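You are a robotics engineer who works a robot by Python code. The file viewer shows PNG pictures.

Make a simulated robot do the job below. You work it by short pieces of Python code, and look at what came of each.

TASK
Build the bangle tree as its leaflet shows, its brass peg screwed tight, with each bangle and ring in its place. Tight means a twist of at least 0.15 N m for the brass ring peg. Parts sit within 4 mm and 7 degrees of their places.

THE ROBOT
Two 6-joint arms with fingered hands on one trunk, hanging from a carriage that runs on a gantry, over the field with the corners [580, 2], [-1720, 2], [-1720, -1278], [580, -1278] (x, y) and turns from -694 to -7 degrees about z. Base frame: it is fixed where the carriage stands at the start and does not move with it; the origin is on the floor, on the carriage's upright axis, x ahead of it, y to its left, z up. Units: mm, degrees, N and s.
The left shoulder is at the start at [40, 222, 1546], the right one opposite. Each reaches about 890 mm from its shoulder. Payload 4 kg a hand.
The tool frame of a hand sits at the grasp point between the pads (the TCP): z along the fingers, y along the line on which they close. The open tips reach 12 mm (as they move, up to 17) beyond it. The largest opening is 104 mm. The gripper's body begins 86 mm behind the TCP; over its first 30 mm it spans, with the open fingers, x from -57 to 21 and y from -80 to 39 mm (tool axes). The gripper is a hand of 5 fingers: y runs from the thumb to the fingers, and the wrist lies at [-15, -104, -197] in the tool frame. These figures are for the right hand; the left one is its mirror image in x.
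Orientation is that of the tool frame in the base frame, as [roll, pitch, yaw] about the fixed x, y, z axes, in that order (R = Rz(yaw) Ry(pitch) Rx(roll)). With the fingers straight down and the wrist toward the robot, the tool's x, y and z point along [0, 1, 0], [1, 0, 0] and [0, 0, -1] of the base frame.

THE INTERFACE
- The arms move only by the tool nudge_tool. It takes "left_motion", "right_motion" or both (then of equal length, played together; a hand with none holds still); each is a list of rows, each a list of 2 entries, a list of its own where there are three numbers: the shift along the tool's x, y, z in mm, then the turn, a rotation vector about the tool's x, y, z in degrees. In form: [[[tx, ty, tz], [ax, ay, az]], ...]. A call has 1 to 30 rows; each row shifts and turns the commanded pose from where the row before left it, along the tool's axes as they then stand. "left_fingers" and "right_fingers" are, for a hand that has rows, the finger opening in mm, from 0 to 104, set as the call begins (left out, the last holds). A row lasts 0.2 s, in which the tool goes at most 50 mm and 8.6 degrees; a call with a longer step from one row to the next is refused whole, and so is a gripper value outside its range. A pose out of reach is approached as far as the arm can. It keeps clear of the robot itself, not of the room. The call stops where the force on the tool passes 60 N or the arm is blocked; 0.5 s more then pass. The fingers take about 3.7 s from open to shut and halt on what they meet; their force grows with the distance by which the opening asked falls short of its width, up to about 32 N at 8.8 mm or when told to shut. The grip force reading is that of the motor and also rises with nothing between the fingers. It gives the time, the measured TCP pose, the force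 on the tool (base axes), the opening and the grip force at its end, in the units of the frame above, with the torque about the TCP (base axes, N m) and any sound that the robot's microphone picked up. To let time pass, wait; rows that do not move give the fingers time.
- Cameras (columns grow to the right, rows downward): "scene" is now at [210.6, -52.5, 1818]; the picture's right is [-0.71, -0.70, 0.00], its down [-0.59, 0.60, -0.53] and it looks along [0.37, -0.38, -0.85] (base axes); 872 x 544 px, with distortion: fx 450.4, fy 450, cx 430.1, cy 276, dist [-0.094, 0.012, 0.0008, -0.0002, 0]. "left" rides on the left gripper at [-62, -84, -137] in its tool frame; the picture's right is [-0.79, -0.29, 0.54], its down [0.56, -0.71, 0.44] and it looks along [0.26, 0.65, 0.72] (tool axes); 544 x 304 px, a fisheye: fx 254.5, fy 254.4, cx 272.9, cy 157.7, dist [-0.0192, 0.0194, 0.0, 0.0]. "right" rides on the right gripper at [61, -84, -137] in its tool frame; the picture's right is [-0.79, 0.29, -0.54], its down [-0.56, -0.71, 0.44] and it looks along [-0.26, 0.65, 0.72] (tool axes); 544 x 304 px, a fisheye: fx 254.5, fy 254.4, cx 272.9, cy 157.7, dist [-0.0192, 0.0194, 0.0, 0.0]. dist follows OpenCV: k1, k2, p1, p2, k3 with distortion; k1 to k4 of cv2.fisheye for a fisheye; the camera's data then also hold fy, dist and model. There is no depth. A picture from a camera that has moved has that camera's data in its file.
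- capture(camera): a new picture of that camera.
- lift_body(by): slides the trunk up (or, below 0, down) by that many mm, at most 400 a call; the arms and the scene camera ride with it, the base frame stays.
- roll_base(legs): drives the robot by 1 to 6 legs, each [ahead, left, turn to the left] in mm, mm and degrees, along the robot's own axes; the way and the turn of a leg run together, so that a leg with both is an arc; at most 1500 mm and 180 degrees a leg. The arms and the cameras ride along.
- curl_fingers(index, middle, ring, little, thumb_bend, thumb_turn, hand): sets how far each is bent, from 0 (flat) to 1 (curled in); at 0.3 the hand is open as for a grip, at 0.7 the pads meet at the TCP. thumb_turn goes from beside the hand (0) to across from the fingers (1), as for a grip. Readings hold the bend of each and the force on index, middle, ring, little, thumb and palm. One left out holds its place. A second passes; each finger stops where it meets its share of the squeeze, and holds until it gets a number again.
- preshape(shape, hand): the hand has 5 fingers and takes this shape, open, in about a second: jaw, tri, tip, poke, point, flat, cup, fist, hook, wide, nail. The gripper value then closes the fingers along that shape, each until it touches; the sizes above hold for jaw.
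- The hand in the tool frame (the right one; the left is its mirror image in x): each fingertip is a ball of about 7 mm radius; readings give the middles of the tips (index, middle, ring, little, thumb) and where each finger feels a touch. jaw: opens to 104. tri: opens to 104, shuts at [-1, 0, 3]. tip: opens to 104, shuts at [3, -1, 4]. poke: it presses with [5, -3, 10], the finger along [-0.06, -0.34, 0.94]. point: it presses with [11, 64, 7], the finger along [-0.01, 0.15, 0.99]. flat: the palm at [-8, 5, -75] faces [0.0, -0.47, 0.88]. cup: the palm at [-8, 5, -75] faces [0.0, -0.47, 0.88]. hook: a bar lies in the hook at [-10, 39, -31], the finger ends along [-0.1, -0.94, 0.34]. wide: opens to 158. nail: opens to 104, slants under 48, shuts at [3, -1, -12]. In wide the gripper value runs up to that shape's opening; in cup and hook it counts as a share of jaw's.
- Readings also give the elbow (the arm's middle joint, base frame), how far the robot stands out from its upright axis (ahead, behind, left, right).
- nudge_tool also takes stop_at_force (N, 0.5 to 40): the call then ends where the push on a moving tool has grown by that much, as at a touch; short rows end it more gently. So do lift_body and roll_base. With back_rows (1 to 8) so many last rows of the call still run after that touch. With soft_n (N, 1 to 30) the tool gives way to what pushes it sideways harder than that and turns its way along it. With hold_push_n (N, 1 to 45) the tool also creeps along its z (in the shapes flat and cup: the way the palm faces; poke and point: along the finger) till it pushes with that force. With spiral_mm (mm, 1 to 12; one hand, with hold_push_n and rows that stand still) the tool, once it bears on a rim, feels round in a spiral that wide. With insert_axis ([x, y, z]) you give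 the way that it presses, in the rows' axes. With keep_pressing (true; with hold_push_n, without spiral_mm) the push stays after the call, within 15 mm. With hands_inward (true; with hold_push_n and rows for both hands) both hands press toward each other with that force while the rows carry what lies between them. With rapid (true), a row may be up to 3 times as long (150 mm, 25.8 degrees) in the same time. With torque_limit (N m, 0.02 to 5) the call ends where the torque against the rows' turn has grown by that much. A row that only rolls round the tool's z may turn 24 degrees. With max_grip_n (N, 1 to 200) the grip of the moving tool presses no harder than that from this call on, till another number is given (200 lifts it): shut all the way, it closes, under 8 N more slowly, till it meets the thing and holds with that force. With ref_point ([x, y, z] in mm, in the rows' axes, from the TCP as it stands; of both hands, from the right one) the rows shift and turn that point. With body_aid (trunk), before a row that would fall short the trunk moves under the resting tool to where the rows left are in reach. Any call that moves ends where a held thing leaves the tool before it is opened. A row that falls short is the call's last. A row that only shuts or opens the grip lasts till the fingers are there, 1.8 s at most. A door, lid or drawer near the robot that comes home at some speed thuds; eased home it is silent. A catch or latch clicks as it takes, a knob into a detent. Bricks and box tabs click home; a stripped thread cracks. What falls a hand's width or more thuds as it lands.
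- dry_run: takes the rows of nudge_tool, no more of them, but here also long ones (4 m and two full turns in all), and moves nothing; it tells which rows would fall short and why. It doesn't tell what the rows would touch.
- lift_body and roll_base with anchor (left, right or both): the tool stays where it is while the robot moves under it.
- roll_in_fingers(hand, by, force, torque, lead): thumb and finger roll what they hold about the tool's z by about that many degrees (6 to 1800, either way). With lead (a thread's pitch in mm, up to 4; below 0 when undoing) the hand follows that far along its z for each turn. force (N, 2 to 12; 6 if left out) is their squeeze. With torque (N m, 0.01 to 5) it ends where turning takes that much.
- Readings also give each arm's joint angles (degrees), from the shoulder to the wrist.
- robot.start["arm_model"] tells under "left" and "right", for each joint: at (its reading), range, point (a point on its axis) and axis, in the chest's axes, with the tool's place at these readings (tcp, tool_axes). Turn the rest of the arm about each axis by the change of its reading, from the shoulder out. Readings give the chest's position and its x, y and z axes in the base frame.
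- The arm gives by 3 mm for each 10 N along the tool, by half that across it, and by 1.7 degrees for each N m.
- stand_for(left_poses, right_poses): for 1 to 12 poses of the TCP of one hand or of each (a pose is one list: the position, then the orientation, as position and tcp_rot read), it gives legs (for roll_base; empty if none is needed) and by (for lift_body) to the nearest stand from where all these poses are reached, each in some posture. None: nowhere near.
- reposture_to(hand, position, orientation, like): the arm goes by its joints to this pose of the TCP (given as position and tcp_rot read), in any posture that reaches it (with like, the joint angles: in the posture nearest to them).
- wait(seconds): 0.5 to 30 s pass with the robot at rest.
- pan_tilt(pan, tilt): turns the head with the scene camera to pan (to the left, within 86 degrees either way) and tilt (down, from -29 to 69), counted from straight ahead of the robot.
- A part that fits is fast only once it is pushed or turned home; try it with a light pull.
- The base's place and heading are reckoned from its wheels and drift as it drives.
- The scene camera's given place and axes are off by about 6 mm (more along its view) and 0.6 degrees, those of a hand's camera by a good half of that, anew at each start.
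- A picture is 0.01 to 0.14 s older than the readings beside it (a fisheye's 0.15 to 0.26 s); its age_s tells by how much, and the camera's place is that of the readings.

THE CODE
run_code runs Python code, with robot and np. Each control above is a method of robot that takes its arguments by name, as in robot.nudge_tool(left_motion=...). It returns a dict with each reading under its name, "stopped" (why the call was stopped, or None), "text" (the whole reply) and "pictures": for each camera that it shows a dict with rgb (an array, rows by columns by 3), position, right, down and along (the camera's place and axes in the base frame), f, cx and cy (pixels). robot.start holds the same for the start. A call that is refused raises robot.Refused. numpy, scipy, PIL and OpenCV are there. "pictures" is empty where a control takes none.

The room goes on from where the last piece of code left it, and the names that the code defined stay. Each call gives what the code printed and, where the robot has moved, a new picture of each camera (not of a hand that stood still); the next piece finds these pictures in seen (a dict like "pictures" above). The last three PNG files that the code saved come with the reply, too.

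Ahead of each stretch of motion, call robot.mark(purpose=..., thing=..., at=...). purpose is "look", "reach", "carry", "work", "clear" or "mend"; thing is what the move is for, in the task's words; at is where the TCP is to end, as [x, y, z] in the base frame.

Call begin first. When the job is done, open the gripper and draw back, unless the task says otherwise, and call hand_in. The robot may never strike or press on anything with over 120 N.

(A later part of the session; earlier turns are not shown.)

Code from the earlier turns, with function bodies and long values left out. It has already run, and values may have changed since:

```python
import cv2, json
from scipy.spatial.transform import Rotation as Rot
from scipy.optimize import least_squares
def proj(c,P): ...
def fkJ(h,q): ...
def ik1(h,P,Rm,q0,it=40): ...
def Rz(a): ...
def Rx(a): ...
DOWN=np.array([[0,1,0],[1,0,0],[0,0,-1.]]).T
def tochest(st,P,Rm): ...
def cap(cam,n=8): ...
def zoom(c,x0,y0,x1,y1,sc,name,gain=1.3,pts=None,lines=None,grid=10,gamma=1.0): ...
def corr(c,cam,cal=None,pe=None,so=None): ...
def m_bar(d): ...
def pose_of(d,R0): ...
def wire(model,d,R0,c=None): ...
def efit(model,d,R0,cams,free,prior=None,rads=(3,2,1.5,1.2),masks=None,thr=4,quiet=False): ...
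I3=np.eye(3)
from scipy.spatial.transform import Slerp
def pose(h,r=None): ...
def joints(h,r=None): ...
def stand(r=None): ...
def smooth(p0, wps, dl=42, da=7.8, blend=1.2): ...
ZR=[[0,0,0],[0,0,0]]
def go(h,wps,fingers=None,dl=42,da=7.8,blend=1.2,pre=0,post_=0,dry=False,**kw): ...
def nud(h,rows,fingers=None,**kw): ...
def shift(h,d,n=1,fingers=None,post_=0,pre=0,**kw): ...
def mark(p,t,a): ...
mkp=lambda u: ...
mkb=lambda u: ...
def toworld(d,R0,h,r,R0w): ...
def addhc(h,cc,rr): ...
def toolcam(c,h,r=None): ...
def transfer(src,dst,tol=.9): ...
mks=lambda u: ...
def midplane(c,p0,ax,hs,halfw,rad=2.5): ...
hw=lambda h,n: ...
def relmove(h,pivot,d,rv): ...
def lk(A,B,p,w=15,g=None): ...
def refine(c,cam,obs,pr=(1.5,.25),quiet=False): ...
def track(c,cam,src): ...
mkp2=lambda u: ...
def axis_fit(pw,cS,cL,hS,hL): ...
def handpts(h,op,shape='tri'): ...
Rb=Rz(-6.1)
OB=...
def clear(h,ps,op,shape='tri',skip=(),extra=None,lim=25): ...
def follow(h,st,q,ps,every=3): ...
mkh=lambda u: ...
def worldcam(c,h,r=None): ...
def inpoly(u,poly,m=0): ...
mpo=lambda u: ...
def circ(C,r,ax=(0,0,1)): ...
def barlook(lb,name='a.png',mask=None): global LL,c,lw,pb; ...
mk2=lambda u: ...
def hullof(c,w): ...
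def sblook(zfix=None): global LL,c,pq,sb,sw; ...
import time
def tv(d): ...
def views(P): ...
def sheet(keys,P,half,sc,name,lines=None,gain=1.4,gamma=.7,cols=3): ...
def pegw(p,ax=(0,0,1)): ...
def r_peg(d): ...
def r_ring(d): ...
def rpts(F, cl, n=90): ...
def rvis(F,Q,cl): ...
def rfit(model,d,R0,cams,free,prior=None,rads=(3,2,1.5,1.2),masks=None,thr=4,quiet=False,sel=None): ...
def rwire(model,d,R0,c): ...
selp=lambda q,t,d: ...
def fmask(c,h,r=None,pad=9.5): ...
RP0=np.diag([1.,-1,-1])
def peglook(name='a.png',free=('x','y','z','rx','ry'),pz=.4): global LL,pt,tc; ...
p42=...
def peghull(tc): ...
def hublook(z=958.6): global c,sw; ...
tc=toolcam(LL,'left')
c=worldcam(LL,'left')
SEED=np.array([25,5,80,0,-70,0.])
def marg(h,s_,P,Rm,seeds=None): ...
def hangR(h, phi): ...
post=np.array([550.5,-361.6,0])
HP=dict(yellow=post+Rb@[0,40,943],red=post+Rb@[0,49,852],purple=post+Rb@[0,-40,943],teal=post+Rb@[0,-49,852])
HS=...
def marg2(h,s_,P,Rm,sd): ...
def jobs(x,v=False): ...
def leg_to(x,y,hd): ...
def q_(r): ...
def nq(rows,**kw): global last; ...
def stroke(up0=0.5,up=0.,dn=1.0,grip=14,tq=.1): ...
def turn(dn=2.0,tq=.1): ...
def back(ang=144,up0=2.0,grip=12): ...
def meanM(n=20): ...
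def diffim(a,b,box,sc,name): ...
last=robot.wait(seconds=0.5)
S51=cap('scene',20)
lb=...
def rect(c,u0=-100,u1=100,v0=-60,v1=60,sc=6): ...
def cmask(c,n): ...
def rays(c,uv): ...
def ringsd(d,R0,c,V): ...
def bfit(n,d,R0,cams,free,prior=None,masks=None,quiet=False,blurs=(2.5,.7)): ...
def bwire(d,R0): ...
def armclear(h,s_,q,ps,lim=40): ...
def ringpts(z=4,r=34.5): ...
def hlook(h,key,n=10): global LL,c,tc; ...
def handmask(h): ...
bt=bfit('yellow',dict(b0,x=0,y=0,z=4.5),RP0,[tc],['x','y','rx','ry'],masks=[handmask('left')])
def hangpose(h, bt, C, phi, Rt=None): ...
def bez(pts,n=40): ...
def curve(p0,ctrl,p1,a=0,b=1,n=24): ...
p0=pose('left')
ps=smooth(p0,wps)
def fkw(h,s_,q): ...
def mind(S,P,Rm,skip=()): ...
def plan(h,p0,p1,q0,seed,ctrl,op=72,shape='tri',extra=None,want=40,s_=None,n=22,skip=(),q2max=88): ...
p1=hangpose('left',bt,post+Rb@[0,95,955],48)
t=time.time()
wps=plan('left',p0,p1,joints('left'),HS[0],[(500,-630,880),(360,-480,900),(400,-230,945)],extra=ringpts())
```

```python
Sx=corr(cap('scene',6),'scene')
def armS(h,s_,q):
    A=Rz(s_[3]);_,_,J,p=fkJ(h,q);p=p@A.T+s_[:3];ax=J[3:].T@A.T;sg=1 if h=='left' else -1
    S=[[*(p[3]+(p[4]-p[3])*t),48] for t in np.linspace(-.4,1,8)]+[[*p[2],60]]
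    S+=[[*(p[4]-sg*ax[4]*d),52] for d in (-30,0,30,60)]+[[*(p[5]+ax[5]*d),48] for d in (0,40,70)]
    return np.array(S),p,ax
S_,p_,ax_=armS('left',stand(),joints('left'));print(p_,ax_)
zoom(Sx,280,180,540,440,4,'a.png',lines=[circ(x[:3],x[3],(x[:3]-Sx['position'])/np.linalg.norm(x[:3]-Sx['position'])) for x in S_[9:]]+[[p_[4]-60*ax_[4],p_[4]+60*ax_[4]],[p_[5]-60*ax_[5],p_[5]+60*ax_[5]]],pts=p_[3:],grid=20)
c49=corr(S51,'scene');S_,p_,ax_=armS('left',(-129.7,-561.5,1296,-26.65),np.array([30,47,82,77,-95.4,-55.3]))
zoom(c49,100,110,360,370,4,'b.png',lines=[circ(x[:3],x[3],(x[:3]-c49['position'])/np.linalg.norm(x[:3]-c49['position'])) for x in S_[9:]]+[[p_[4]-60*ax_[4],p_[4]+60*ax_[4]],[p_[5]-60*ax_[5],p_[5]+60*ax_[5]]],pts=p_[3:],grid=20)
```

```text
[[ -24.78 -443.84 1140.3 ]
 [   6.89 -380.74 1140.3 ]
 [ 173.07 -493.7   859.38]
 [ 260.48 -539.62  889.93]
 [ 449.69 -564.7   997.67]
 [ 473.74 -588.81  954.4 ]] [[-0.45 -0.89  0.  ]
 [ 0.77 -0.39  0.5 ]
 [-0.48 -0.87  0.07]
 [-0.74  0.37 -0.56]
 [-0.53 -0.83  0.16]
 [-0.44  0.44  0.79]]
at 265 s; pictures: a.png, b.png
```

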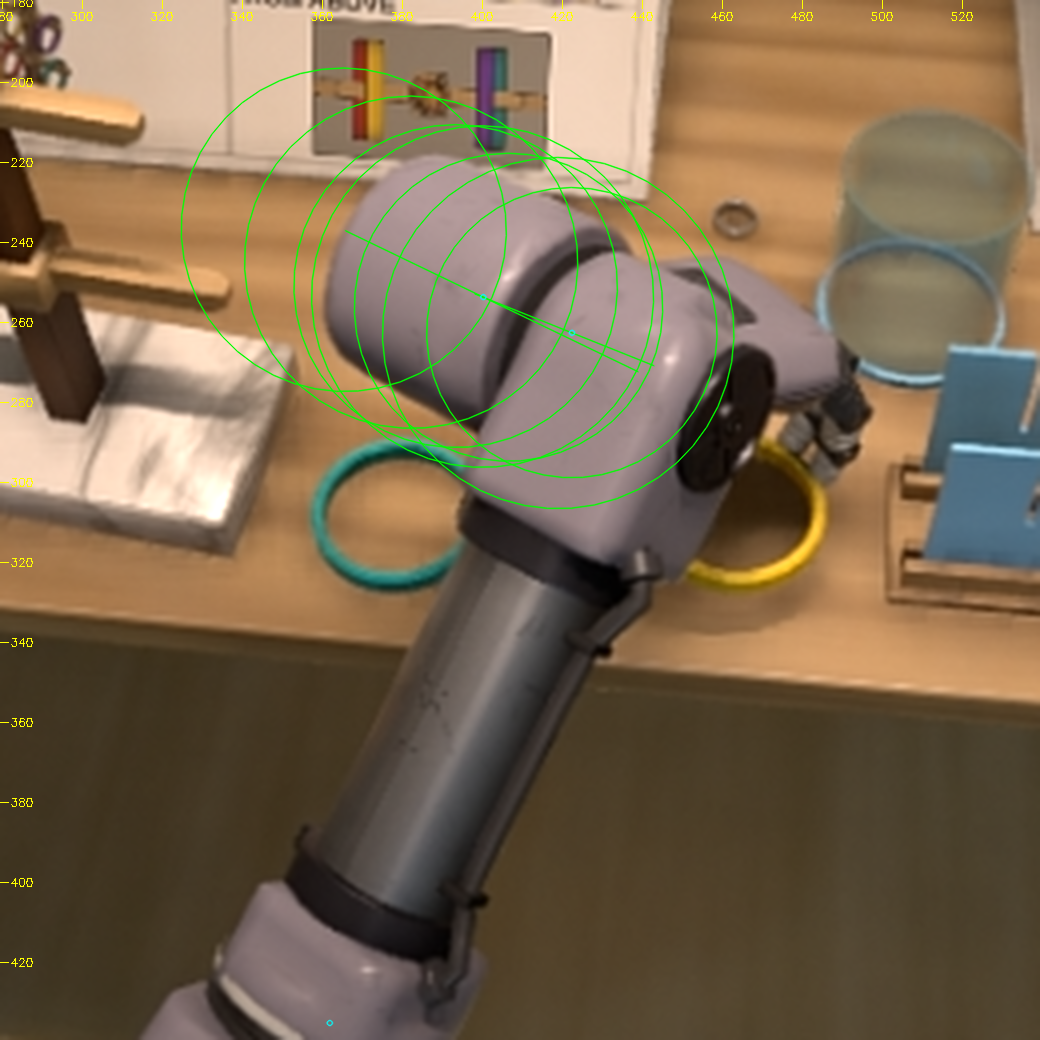

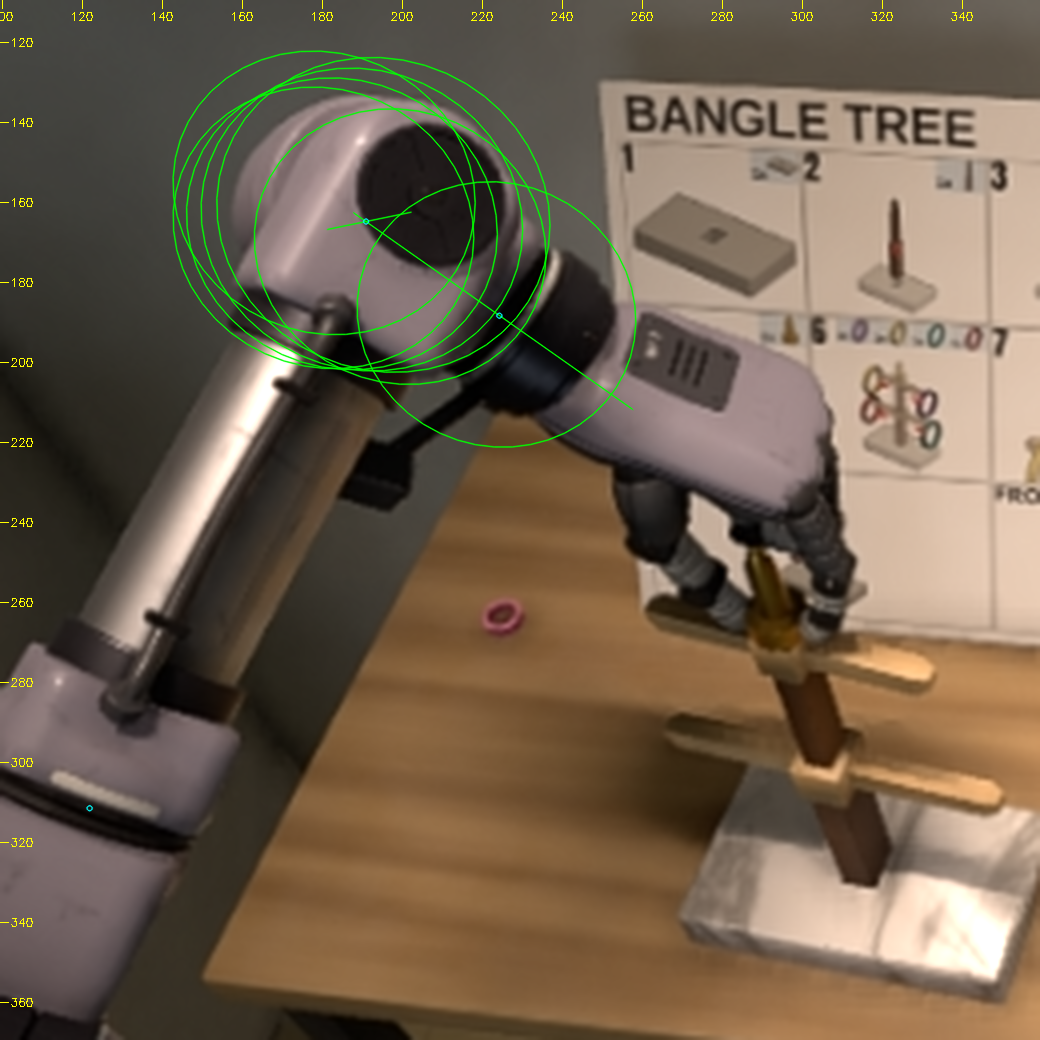

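```python
def armS(h,s_,q):
    A=Rz(s_[3]);_,_,J,p=fkJ(h,q);p=p@A.T+s_[:3];ax=J[3:].T@A.T;a=ax[4]*np.sign(ax[4]@(p[3]-p[4]))
    return np.array([[*(p[3]+(p[4]+55*a-p[3])*t),r] for t,r in zip(np.linspace(-.2,1,7),(55,50,38,38,38,40,45))]+[[*p[2],60]]+[[*(p[4]+a*d),48] for d in (-25,15,60)])
def armclear(h,s_,q,ps,lim=40):
    global ACL
    out={};Q=[];em=0
    for i,(P,Rm) in enumerate(ps):
        q,e=ik1(h,*tochest(s_,P,Rm),q);em=max(em,e);Q.append(q);S=armS(h,s_,q)
        for n,(C,B,hf) in OB.items():
            d=np.abs((S[:,:3]-C)@B)-hf;d=(np.linalg.norm(np.maximum(d,0),axis=1)-S[:,3]).min()
            if d<out.get(n,(lim,))[0]:out[n]=(round(float(d)),i)
    ACL=min([v[0] for v in out.values()]+[lim]);Q=np.array(Q);print(' arm',out,'end',q.round(),'min',Q.min(0).round(),'max',Q.max(0).round(),'err %.3f'%em);return q
print(armS('left',stand(),joints('left'))[-3:])
armclear('left',stand(),joints('left'),smooth(p0,wps,20,4),60)
if ACL>22:
    mark('carry','yellow bangle',HP['yellow'])
    go('left',wps,post_=2)
    hlook('left','L56');Sx=corr(cap('scene',10),'scene')
    bt=bfit('yellow',bt,RP0,[tc],['x','y','rx','ry'],masks=[handmask('left')]);bw=toworld(bt,RP0,'left',last,I3)
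    sw.update(x=550.6,y=-361.5,rx=0,ry=0,rz=-7);lb.update(x=550.6,y=-361.3,rz=-5.6)
    zoom(c,200,90,420,304,5,'a.png',lines=bwire(bw,I3)+wire(m_bar,sw,I3,c)+wire(m_bar,lb,I3,c))
    zoom(Sx,130,130,370,330,5,'b.png',lines=bwire(bw,I3)+wire(m_bar,sw,I3,Sx)+wire(m_bar,lb,I3,Sx))
```

```text
[[ 463.05 -543.98  993.55   48.  ]
 [ 441.68 -577.14 1000.14   48.  ]
 [ 417.63 -614.44 1007.56   48.  ]]
 arm {'sbar': (42, 16), 'peg': (33, 13), 'post': (44, 13), 'shub': (47, 12)} end [  3.  81.  69. 140. -66.  54.] min [  3.  -3.  64.   9. -98. -14.] max [ 30.  84. 119. 140. -66.  54.] err 0.000
t 270.0 stopped: None
  left [562.8, -262.6, 955.2] [-92.4, 41.9, 172.6] F [1.0, -0.3, -0.1] M [0.01, 0.02, 0.01] open 65.9 grip 7.9 [4.2, 4.2, 0.0, 0.1, 8.1, 0.0] 
   tips [[-8.6, 39.6, 4.1], [9.6, 40.4, 4.3], [27.5, -4.7, -65.3], [42.9, -7.3, -70.9], [0.4, -43.0, 3.7]] q [2.7, 81.4, 0.0, 69.0, 140.2, -65.9, 53.9]
   | left_mean force: [0.05, -0.18, -0.39]
   | left_touch: [[-8.5, 35.5, 3.6], [9.5, 35.7, 4.5], -, -, [1.4, -36.1, 3.0]]
   | right_mean force: [-0.06, 0.17, -0.17]
   | left joints allow a turn about the tool's z of: [30.0, -40.0]
yellow {'x': 0.88, 'y': -0.68, 'rx': 1.12, 'ry': 0.22} rms 0.134
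at 270 s; pictures: scene, left, a.png, b.png
```

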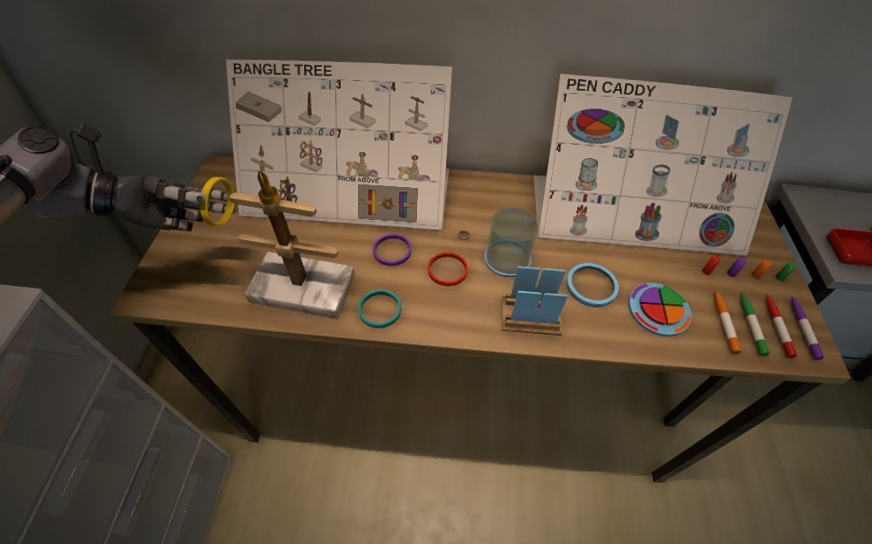

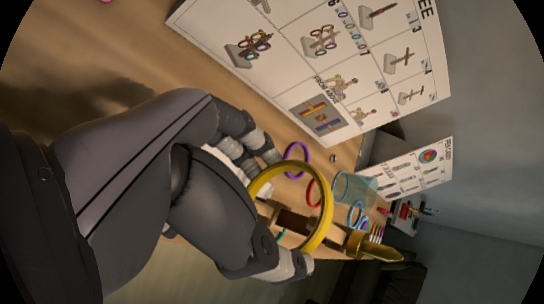

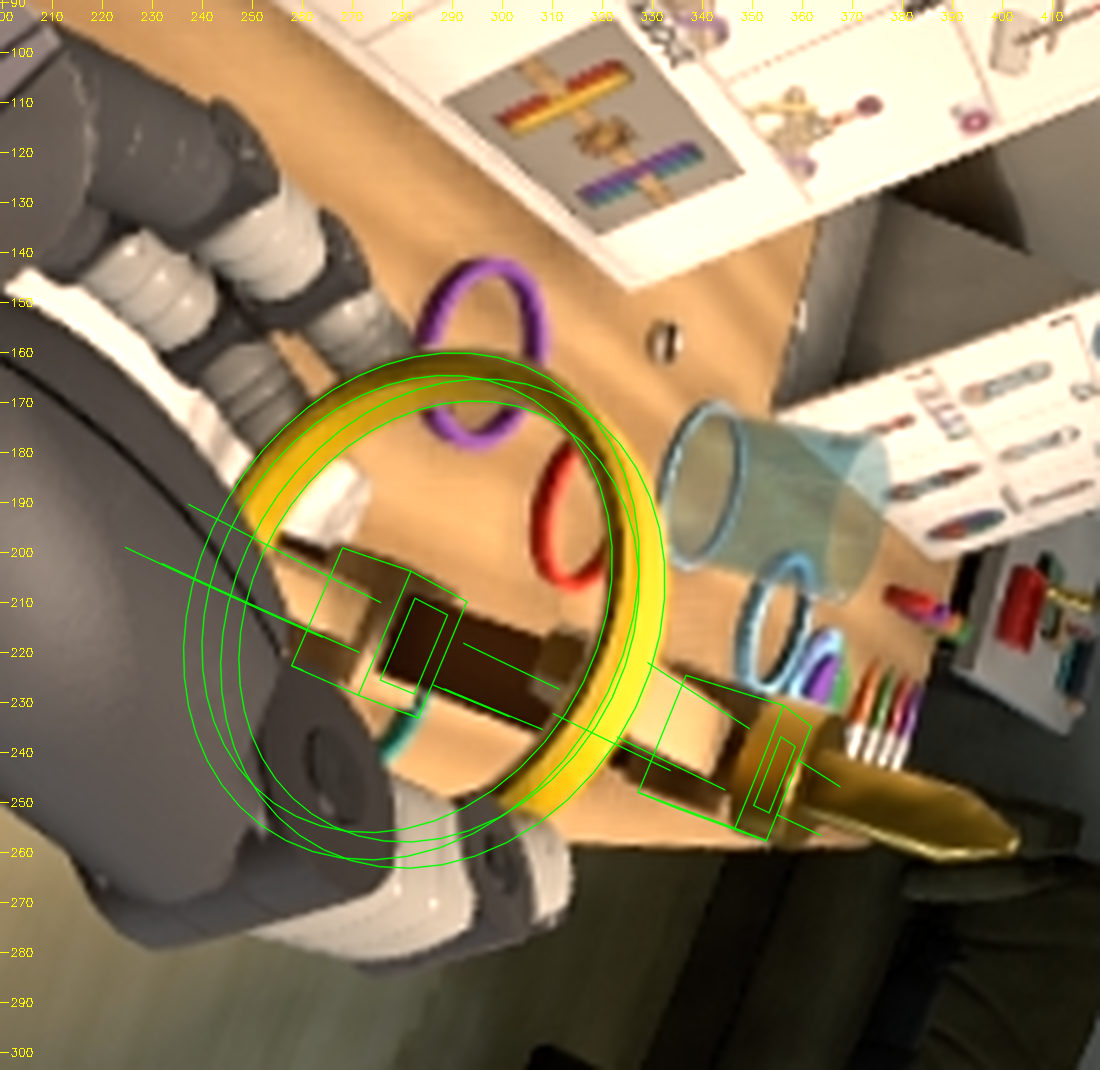

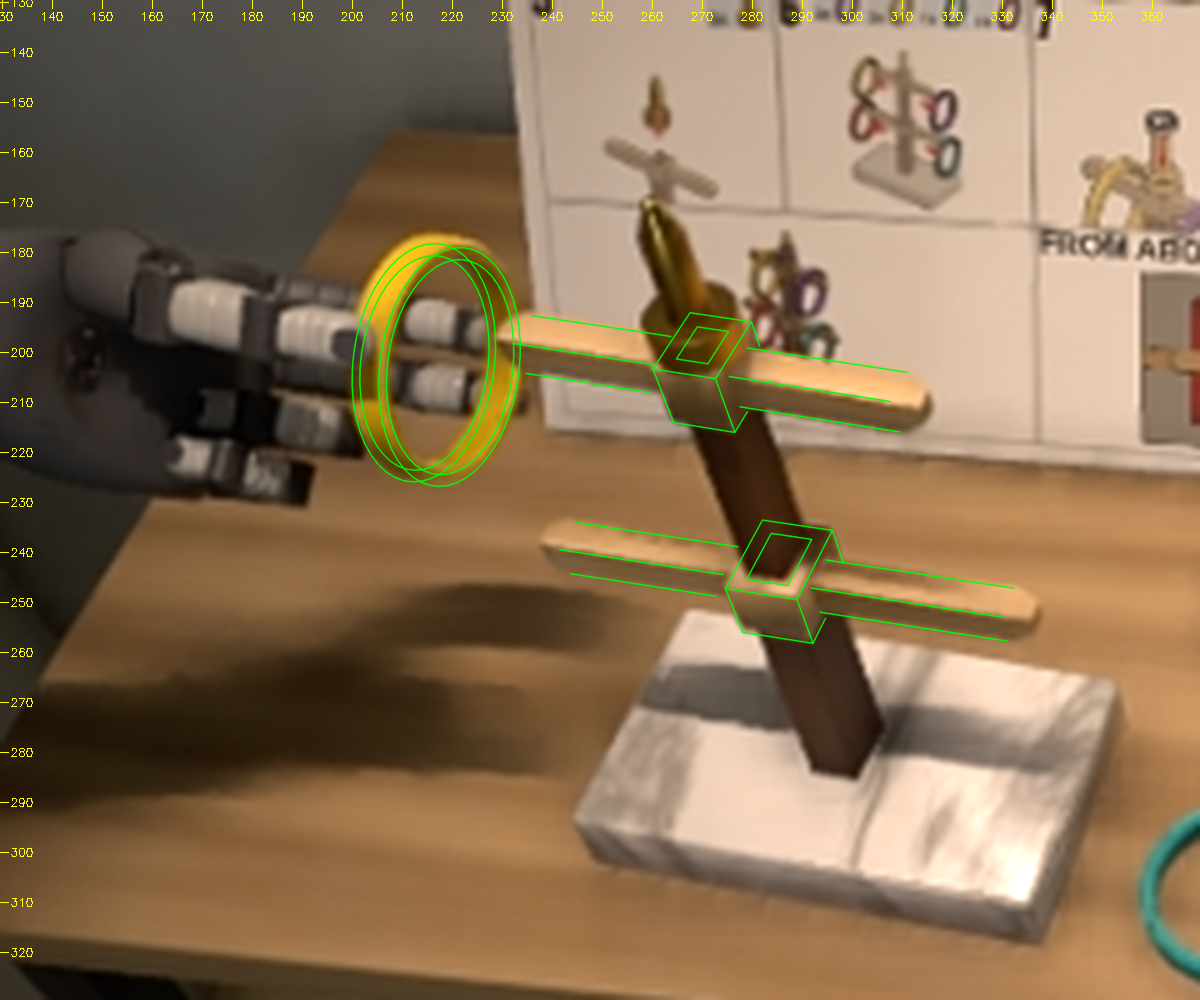

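```python
Rs=Rz(-7.0)
def barfit(Sx,d,n=None):
    mk=None
    if True:
        M=cv2.dilate(sum((cmask(Sx,k)>.6) for k in ('yellow','red','teal','purple')).astype(np.uint8),np.ones((3,3),np.uint8));mk=lambda u:M[u[:,1].round().astype(int),u[:,0].round().astype(int)]==0
    return efit(m_bar,d,I3,[Sx],['y','z'],rads=(2.5,1.5,1.2,1),masks=[mk],quiet=True)
def ringrel(n,h,bar,Sx,bw,mask=None):
    b_=barfit(Sx,bar);r_=bfit(n,bw,I3,[Sx],['y','z'],quiet=True,masks=[mask],blurs=(1.5,.7))
    pb,Rbb=pose_of(b_,I3);v=Rbb.T@(pose_of(r_,I3)[0]-pb)-[0,0,bar['z1']-31.1]
    print(n,'scene: across, along, above rest',v,' bar shift',pb-pose_of(bar,I3)[0],' ring shift',pose_of(r_,I3)[0]-pose_of(bw,I3)[0]);return b_,r_,v
ringrel('yellow','left',sw,Sx,bw)
pf=rfit(r_peg,dict(p42,rt=1.6,x=550.6,y=-361.5,z=979.9,rx=0,ry=0),I3,[c],['x','z'],sel=selp)
wps=[hangpose('left',bt,post+Rs@[0,50,953],48,Rs),hangpose('left',bt,post+Rs@[0,39.5,948],48,Rs)+(10,)]
go('left',wps,dl=20,post_=2)
hlook('left','L57');Sx=corr(cap('scene',10),'scene');bw=toworld(bt,RP0,'left',last,I3)
b_,r_,v=ringrel('yellow','left',sw,Sx,bw)
pf=rfit(r_peg,dict(p42,rt=1.6,x=550.6,y=-361.5,z=979.9,rx=0,ry=0),I3,[c],['x','z'],sel=selp);print('hand cam',Rs.T@(pose_of(bw,I3)[0]-pose_of(pf,I3)[0])+[0,0,35.9])
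zoom(c,200,90,440,304,5,'a.png',lines=bwire(bw,I3)+wire(m_bar,sw,I3,c)+wire(m_bar,lb,I3,c)+rwire(r_peg,pf,I3,c))
zoom(Sx,170,150,330,280,8,'b.png',lines=bwire(r_,I3)+wire(m_bar,b_,I3,Sx))
```

```text
yellow scene: across, along, above rest [-0.78 93.71 13.59]  bar shift [0.   0.19 0.05]  ring shift [ 0.   -1.25  2.67]
{'x': 551.87, 'z': 976.66} n [187] mad 0.28
t 271.5 stopped: None
  left [556.7, -318.1, 948.1] [-90.7, 41.9, 173.3] F [-0.2, -0.2, 0.5] M [0.03, 0.02, 0.0] open 65.9 grip 7.5 [4.2, 4.3, 0.0, 0.0, 8.0, 0.1] 
   tips [[-8.6, 39.6, 4.1], [9.6, 40.4, 4.3], [27.5, -4.7, -65.3], [42.9, -7.3, -70.9], [0.4, -43.0, 3.7]] q [-0.8, 81.5, 0.0, 79.5, 140.5, -56.3, 57.9]
   | left_mean force: [0.62, 0.1, 0.01]
   | left_touch: [[-8.3, 34.4, 3.7], [10.1, 35.0, 3.7], -, -, [1.3, -36.7, 3.0]]
   | right_mean force: [0.16, -0.06, -0.53]
   | left joints allow a turn about the tool's z of: [20.0, -50.0]
yellow scene: across, along, above rest [ 0.07 36.41  7.32]  bar shift [ 0.    0.47 -0.26]  ring shift [ 0.   -2.45  3.09]
{'x': 551.44, 'z': 979.57} n [128] mad 0.49
hand cam [-1.12 39.2   4.3 ]
at 272 s; pictures: scene, left, a.png, b.png
```

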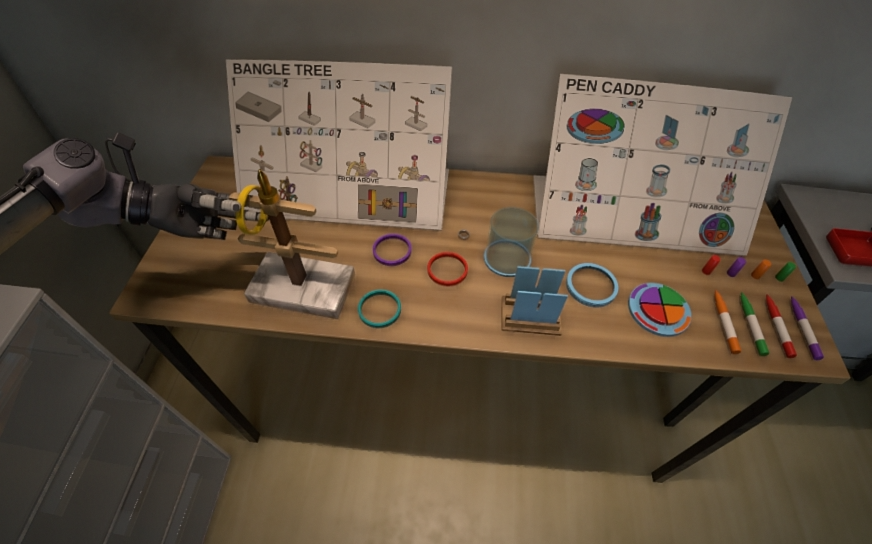

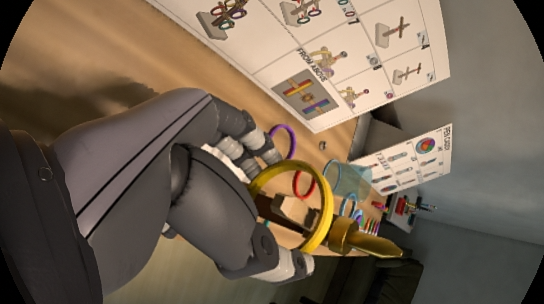

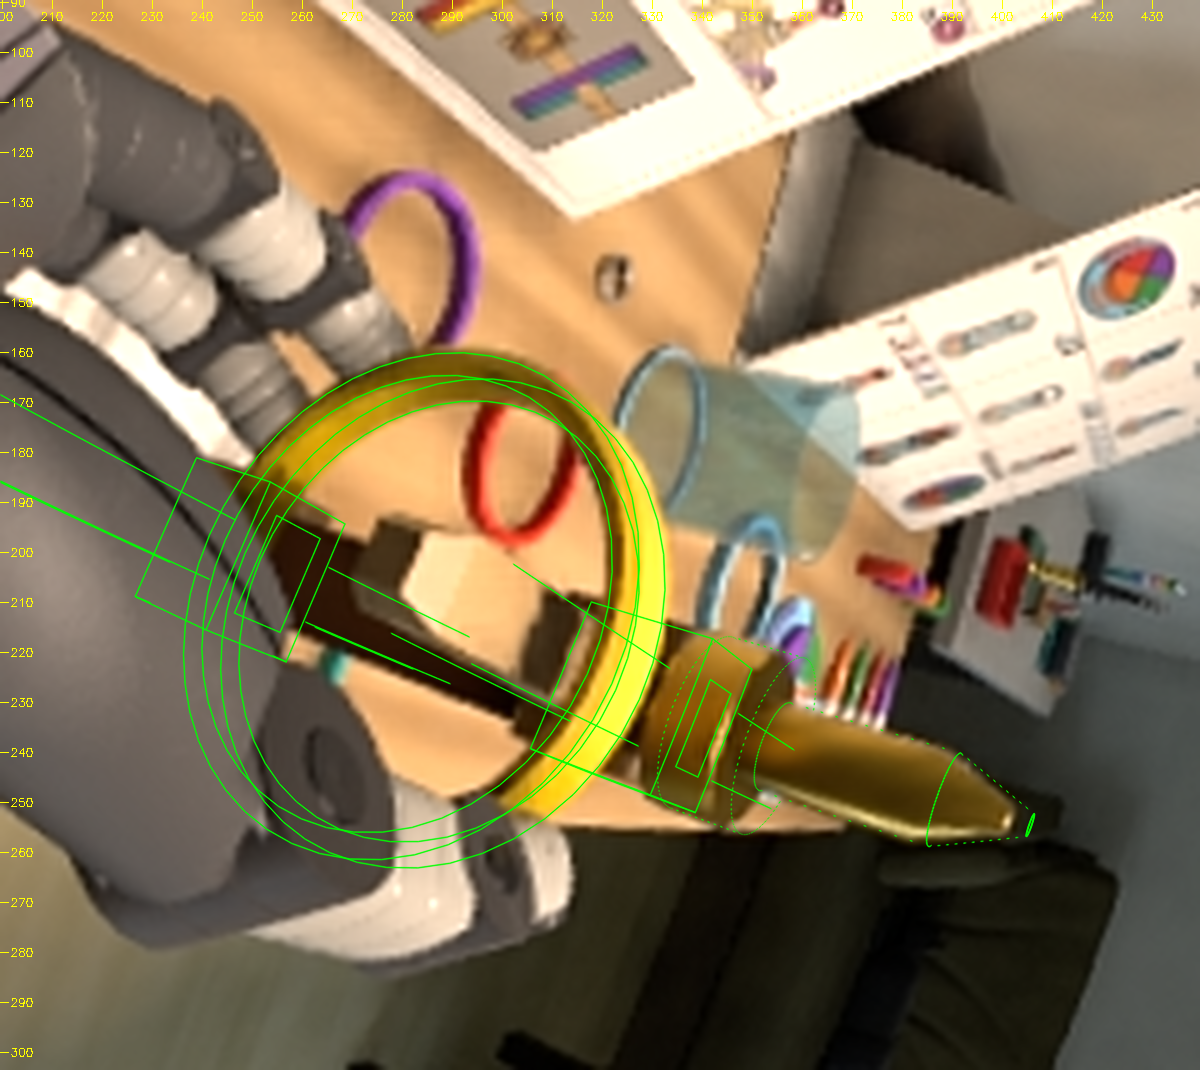

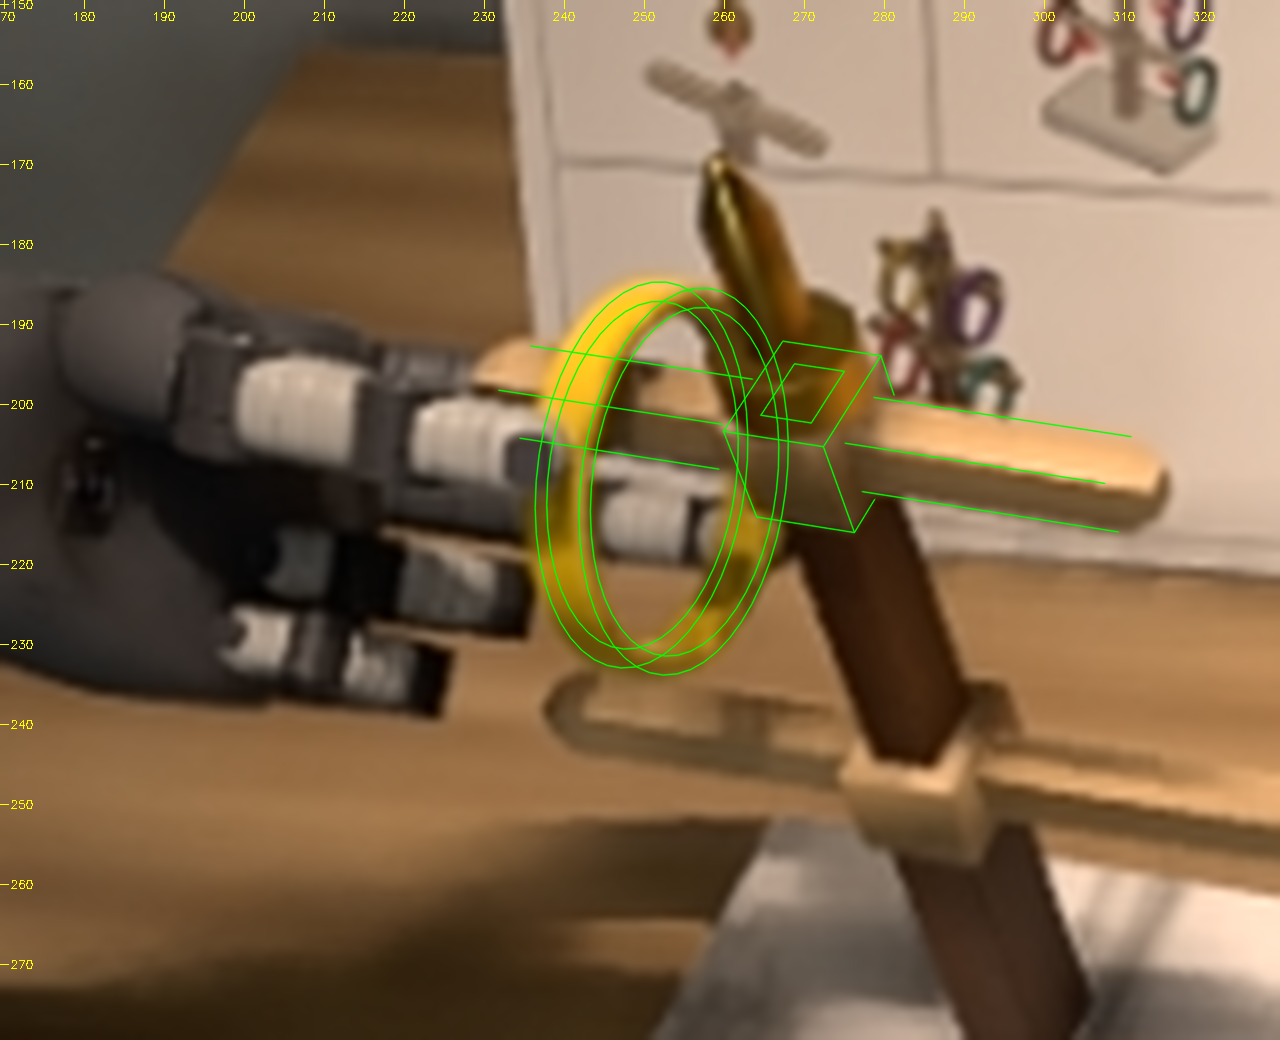

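```python
def colmask(c,extra=None,dil=5,cols=('yellow','red','teal','purple')):
    M=cv2.dilate(sum((cmask(c,k)>.6) for k in cols).astype(np.uint8),np.ones((dil,dil),np.uint8));H,Wd=M.shape
    return lambda u:(M[np.clip(u[:,1],0,H-1).round().astype(int),np.clip(u[:,0],0,Wd-1).round().astype(int)]==0)&(extra(u) if extra else True)
def notring(tc,bt,m=1.5): return lambda u:ringsd(bt,RP0,tc,rays(tc,np.clip(u,0,[543,303])))>m
pegd=dict(p42,rt=1.8,ht=51,x=550.6,y=-361.5,z=979.9,rx=0,ry=0)
def joint(n,h,bar,dz0=-3,usepeg=True):
    global b_,r_,pf,hb
    b_,r_,v=ringrel(n,h,bar,Sx,bw,mask=lambda u:np.abs(u[:,0]-proj(Sx,np.array([[550.6,-361.5,1000]]))[0,0])+1e3*(u[:,1]>proj(Sx,np.array([[550.6,-361.5,965]]))[0,1])>9)
    es=(pose_of(r_,I3)[0]-pose_of(bw,I3)[0])-(pose_of(b_,I3)[0]-pose_of(bar,I3)[0])
    nr=notring(tc,bt);hm=handmask(h)
    pf=rfit(r_peg,dict(pegd,z=979.9+dz0),I3,[c],['x','z'],sel=selp,masks=[nr]);ph=cv2.convexHull(proj(c,rpts(r_peg(pf),np.array([0,100,100.]))[0]+pose_of(pf,I3)[0]).astype(np.float32))[:,0]
    hb=efit(m_bar,dict(bar,z=bar['z']+dz0),I3,[c],['x','z','rz'],rads=(3,2,1.5,1.2),masks=[lambda u:nr(u)&hm(u)&~inpoly(u,ph,-2)],prior=dict(rz=1))
    rows_=[];rhs=[];C=pose_of(bw,I3)[0]
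    obs=[(Sx,C,es,1),(c,pose_of(bar,I3)[0]+[0,0,10],pose_of(bar,I3)[0]-pose_of(hb,I3)[0],1)]+([(c,pose_of(pegd,I3)[0]+[0,0,15],pose_of(pegd,I3)[0]-pose_of(pf,I3)[0],1)] if usepeg else [])
    for cam,X,e,w in obs:
        d=X-cam['position'];d/=np.linalg.norm(d);Pj=np.eye(3)-np.outer(d,d);rows_.append(w*Pj);rhs.append(w*Pj@e)
    e,res_,_,_=np.linalg.lstsq(np.vstack(rows_),np.concatenate(rhs),rcond=None);pb,Rbb=pose_of(bar,I3)
    v=Rbb.T@(C+e-pb)-[0,0,bar['z1']-31.1];print('joint error',e,'res',res_,' across, along, above rest',v);return v
v=joint('yellow','left',sw)
zoom(c,250,160,420,280,7,'a.png',lines=wire(m_bar,hb,I3,c)+rwire(r_peg,pf,I3,c))
```

```text
yellow scene: across, along, above rest [ 0.   37.    6.84]  bar shift [ 0.    0.47 -0.26]  ring shift [ 0.   -1.86  2.61]
{'x': 551.46, 'z': 976.23} n [182] mad 0.33
{'x': 551.37, 'z': 954.27, 'rz': -7.62} n [59] mad 0.17
joint error [-0.79 -2.57  3.12] res [0.28]  across, along, above rest [-0.75 36.66  7.09]
at 272 s; pictures: a.png
```

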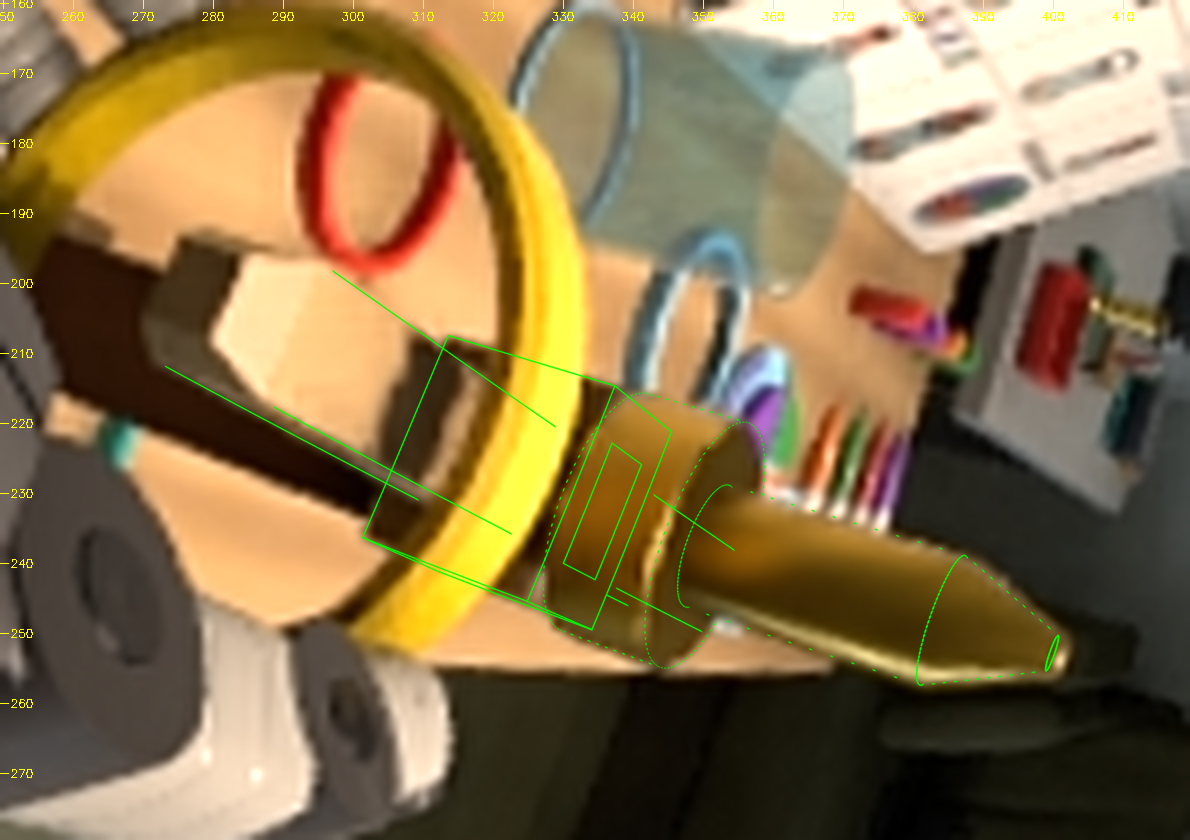

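```python
shift('left',Rs@[0.75,2.8,-6.3],n=3,post_=2)
hlook('left','L58');Sx=corr(cap('scene',10),'scene');bw=toworld(bt,RP0,'left',last,I3);v=joint('yellow','left',sw)
zoom(Sx,170,150,330,280,7,'b.png',lines=bwire(r_,I3)+wire(m_bar,b_,I3,Sx))
```

```text
t 272.6 stopped: None
  left [557.0, -316.3, 941.9] [-90.8, 41.9, 173.4] F [-0.1, 0.1, -0.2] M [-0.01, -0.01, 0.02] open 65.9 grip 8.0 [4.1, 4.5, 0.0, 0.0, 8.2, 0.0] 
   tips [[-8.6, 39.6, 4.1], [9.6, 40.4, 4.3], [27.5, -4.7, -65.3], [42.9, -7.3, -70.9], [0.4, -43.0, 3.7]] q [-0.1, 80.2, 0.0, 78.7, 139.1, -57.2, 57.8]
   | left_mean force: [-0.39, -0.11, -0.42]
   | left_touch: [[-7.7, 34.8, 3.9], [9.1, 34.3, 3.7], -, -, [1.7, -36.7, 3.0]]
   | right_mean force: [0.11, -0.18, 0.06]
   | left joints allow a turn about the tool's z of: [30.0, -50.0]
yellow scene: across, along, above rest [-0.06 40.06  0.24]  bar shift [ 0.    0.19 -0.05]  ring shift [ 0.   -0.89  2.43]
{'x': 551.73, 'z': 976.47} n [197] mad 0.29
{'x': 551.42, 'z': 956.12, 'rz': -7.27} n [64] mad 0.18
joint error [-0.84 -1.21  2.7 ] res [0.97]  across, along, above rest [-0.88 39.82  0.46]
at 273 s; pictures: scene, left, b.png
```

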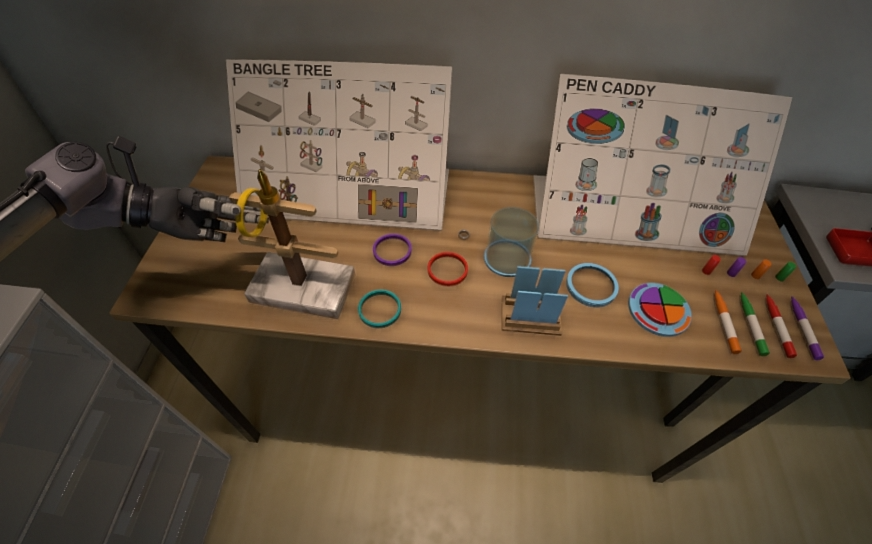

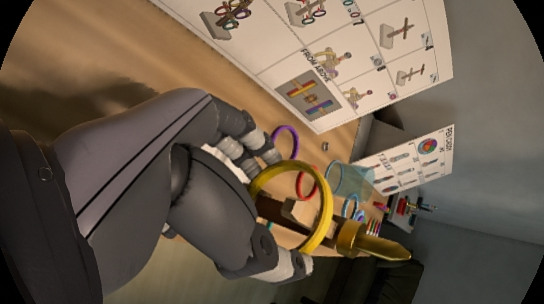

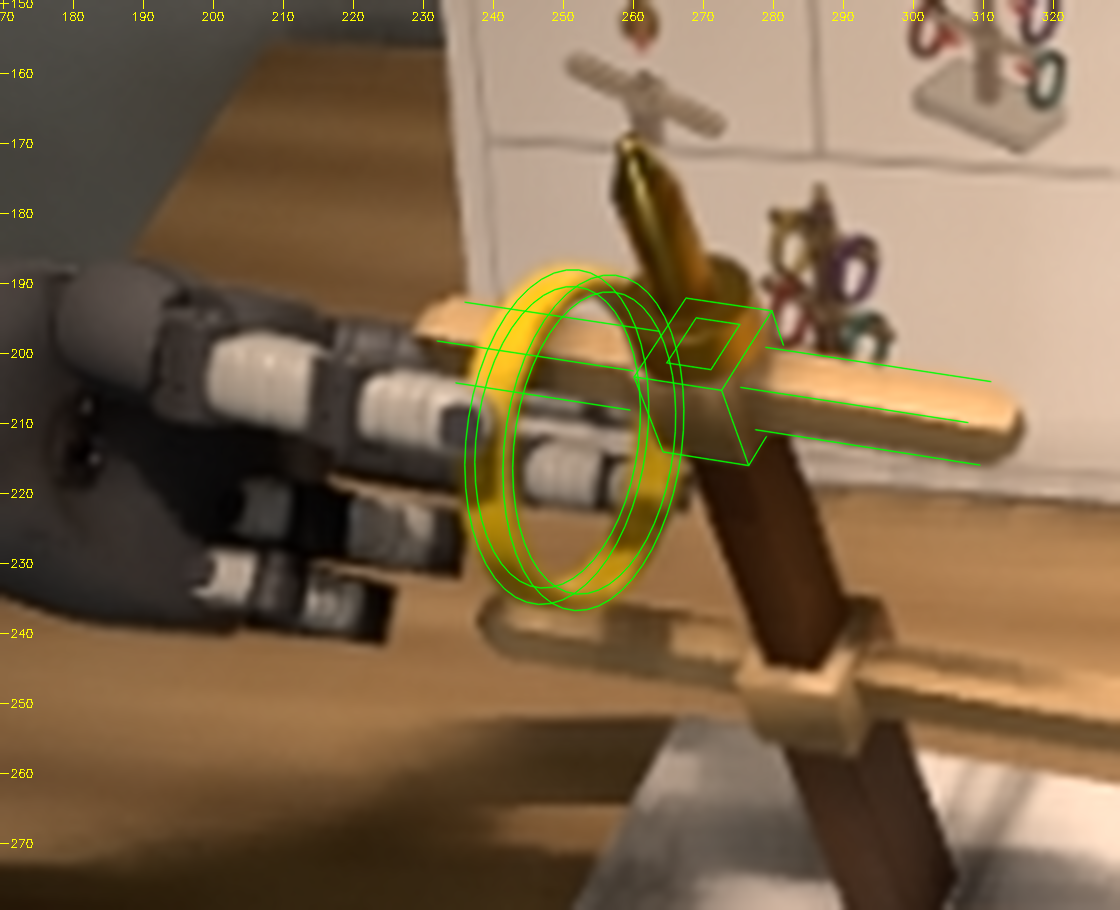

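```python
mark('clear','yellow bangle',pose('left')[0]+Rs@[0,55,8])
nud('left',[ZR]*5,fingers=82)
hlook('left','L59');Sx=corr(cap('scene',10),'scene')
bt=bfit('yellow',bt,RP0,[tc],['x','y','rx','ry'],masks=[lambda u:handmask('left')(u)&(u[:,0]<333)]);bw=toworld(bt,RP0,'left',last,I3);v=joint('yellow','left',sw)
zoom(Sx,170,150,330,280,7,'b.png',lines=bwire(r_,I3)+wire(m_bar,b_,I3,Sx))
OB['yellow']=(post+Rs@[0,39.5,944],Rs,np.array([37,6,37.]))
P0,R0_=pose('left');pa=(P0+Rs@[0,52,8],R0_)
Rg=Rz(-12)@DOWN@Rx(-1.0);Pr=np.array([620.3,-618.4,773])-Rg@[0.3,-.8,0]
wps=plan('left',pa,(Pr+[0,0,40],Rg),joints('left'),SEED,[(400,-230,945),(360,-480,900),(560,-610,880)],op=84)
wps=[(P0+Rs@[0,18,0],R0_,18),pa]+wps;go('left',wps,dry=True)
```

```text
t 274.6 stopped: None
  left [557.1, -316.4, 942.0] [-90.8, 41.9, 173.4] F [-0.6, -0.3, 0.6] M [0.0, 0.02, 0.02] open 80.7 grip 0.0 [0.0, 0.0, 0.1, 0.0, 0.0, 0.0] 
   tips [[-10.1, 48.1, 3.0], [9.5, 47.9, 4.2], [26.3, -7.2, -56.4], [42.3, -10.2, -61.7], [1.1, -49.8, 3.2]] q [-0.1, 80.2, 0.0, 78.7, 139.1, -57.2, 57.8]
   | left_mean force: [0.06, 0.09, 0.0]
   | right_mean force: [-0.11, 0.14, 0.13]
   | left joints allow a turn about the tool's z of: [30.0, -50.0]
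yellow {'x': 1.03, 'y': 0.9, 'rx': 2.17, 'ry': 2.29} rms 0.140
yellow scene: across, along, above rest [ 0.81 41.5  -0.43]  bar shift [ 0.    0.04 -0.15]  ring shift [0.   0.48 2.84]
{'x': 551.39, 'z': 976.71} n [198] mad 0.30
{'x': 551.13, 'z': 955.25, 'rz': -7.27} n [64] mad 0.17
joint error [-0.59  0.14  3.37] res [0.09]  across, along, above rest [ 0.26 41.14 -0.04]
 arm {'peg': (27, 22)} end [ 42.  -1.  70. -11. -76.  14.] min [   4.   -1.   68.  -11. -109.   14.] max [ 42.  88. 119. 138. -69.  54.] err 0.000
clearance 41 rows {'lbar': (25.0, 0, [10.0, 49.0, 4.0]), 'sbar': (36.5, 0, [0.0, -49.0, 2.0]), 'yellow': (37.0, 14, [-11.0, 35.0, -68.0]), 'peg': (37.9, 21, [15.0, -104.0, -197.0]), 'table': (40.2, 40, [0.0, -49.0, 2.0]), 'cup': (36.6, 40, [-8.0, 52.0, -33.0])}
[[563.0, -265.0, 950.0], [477.0, -252.0, 980.0], [408.0, -298.0, 961.0], [373.0, -366.0, 920.0], [388.0, -451.0, 895.0], [442.0, -525.0, 890.0], [509.0, -571.0, 865.0], [586.0, -606.0, 821.0]]
23 every row is in reach
left fingertips at the last pose, as now bent (base frame): [[665.0, -638.0, 810.0], [670.0, -618.0, 810.0], [618.0, -591.0, 869.0], [618.0, -575.0, 875.0], [572.0, -607.0, 809.0]]
at 275 s; pictures: scene, left, b.png
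```

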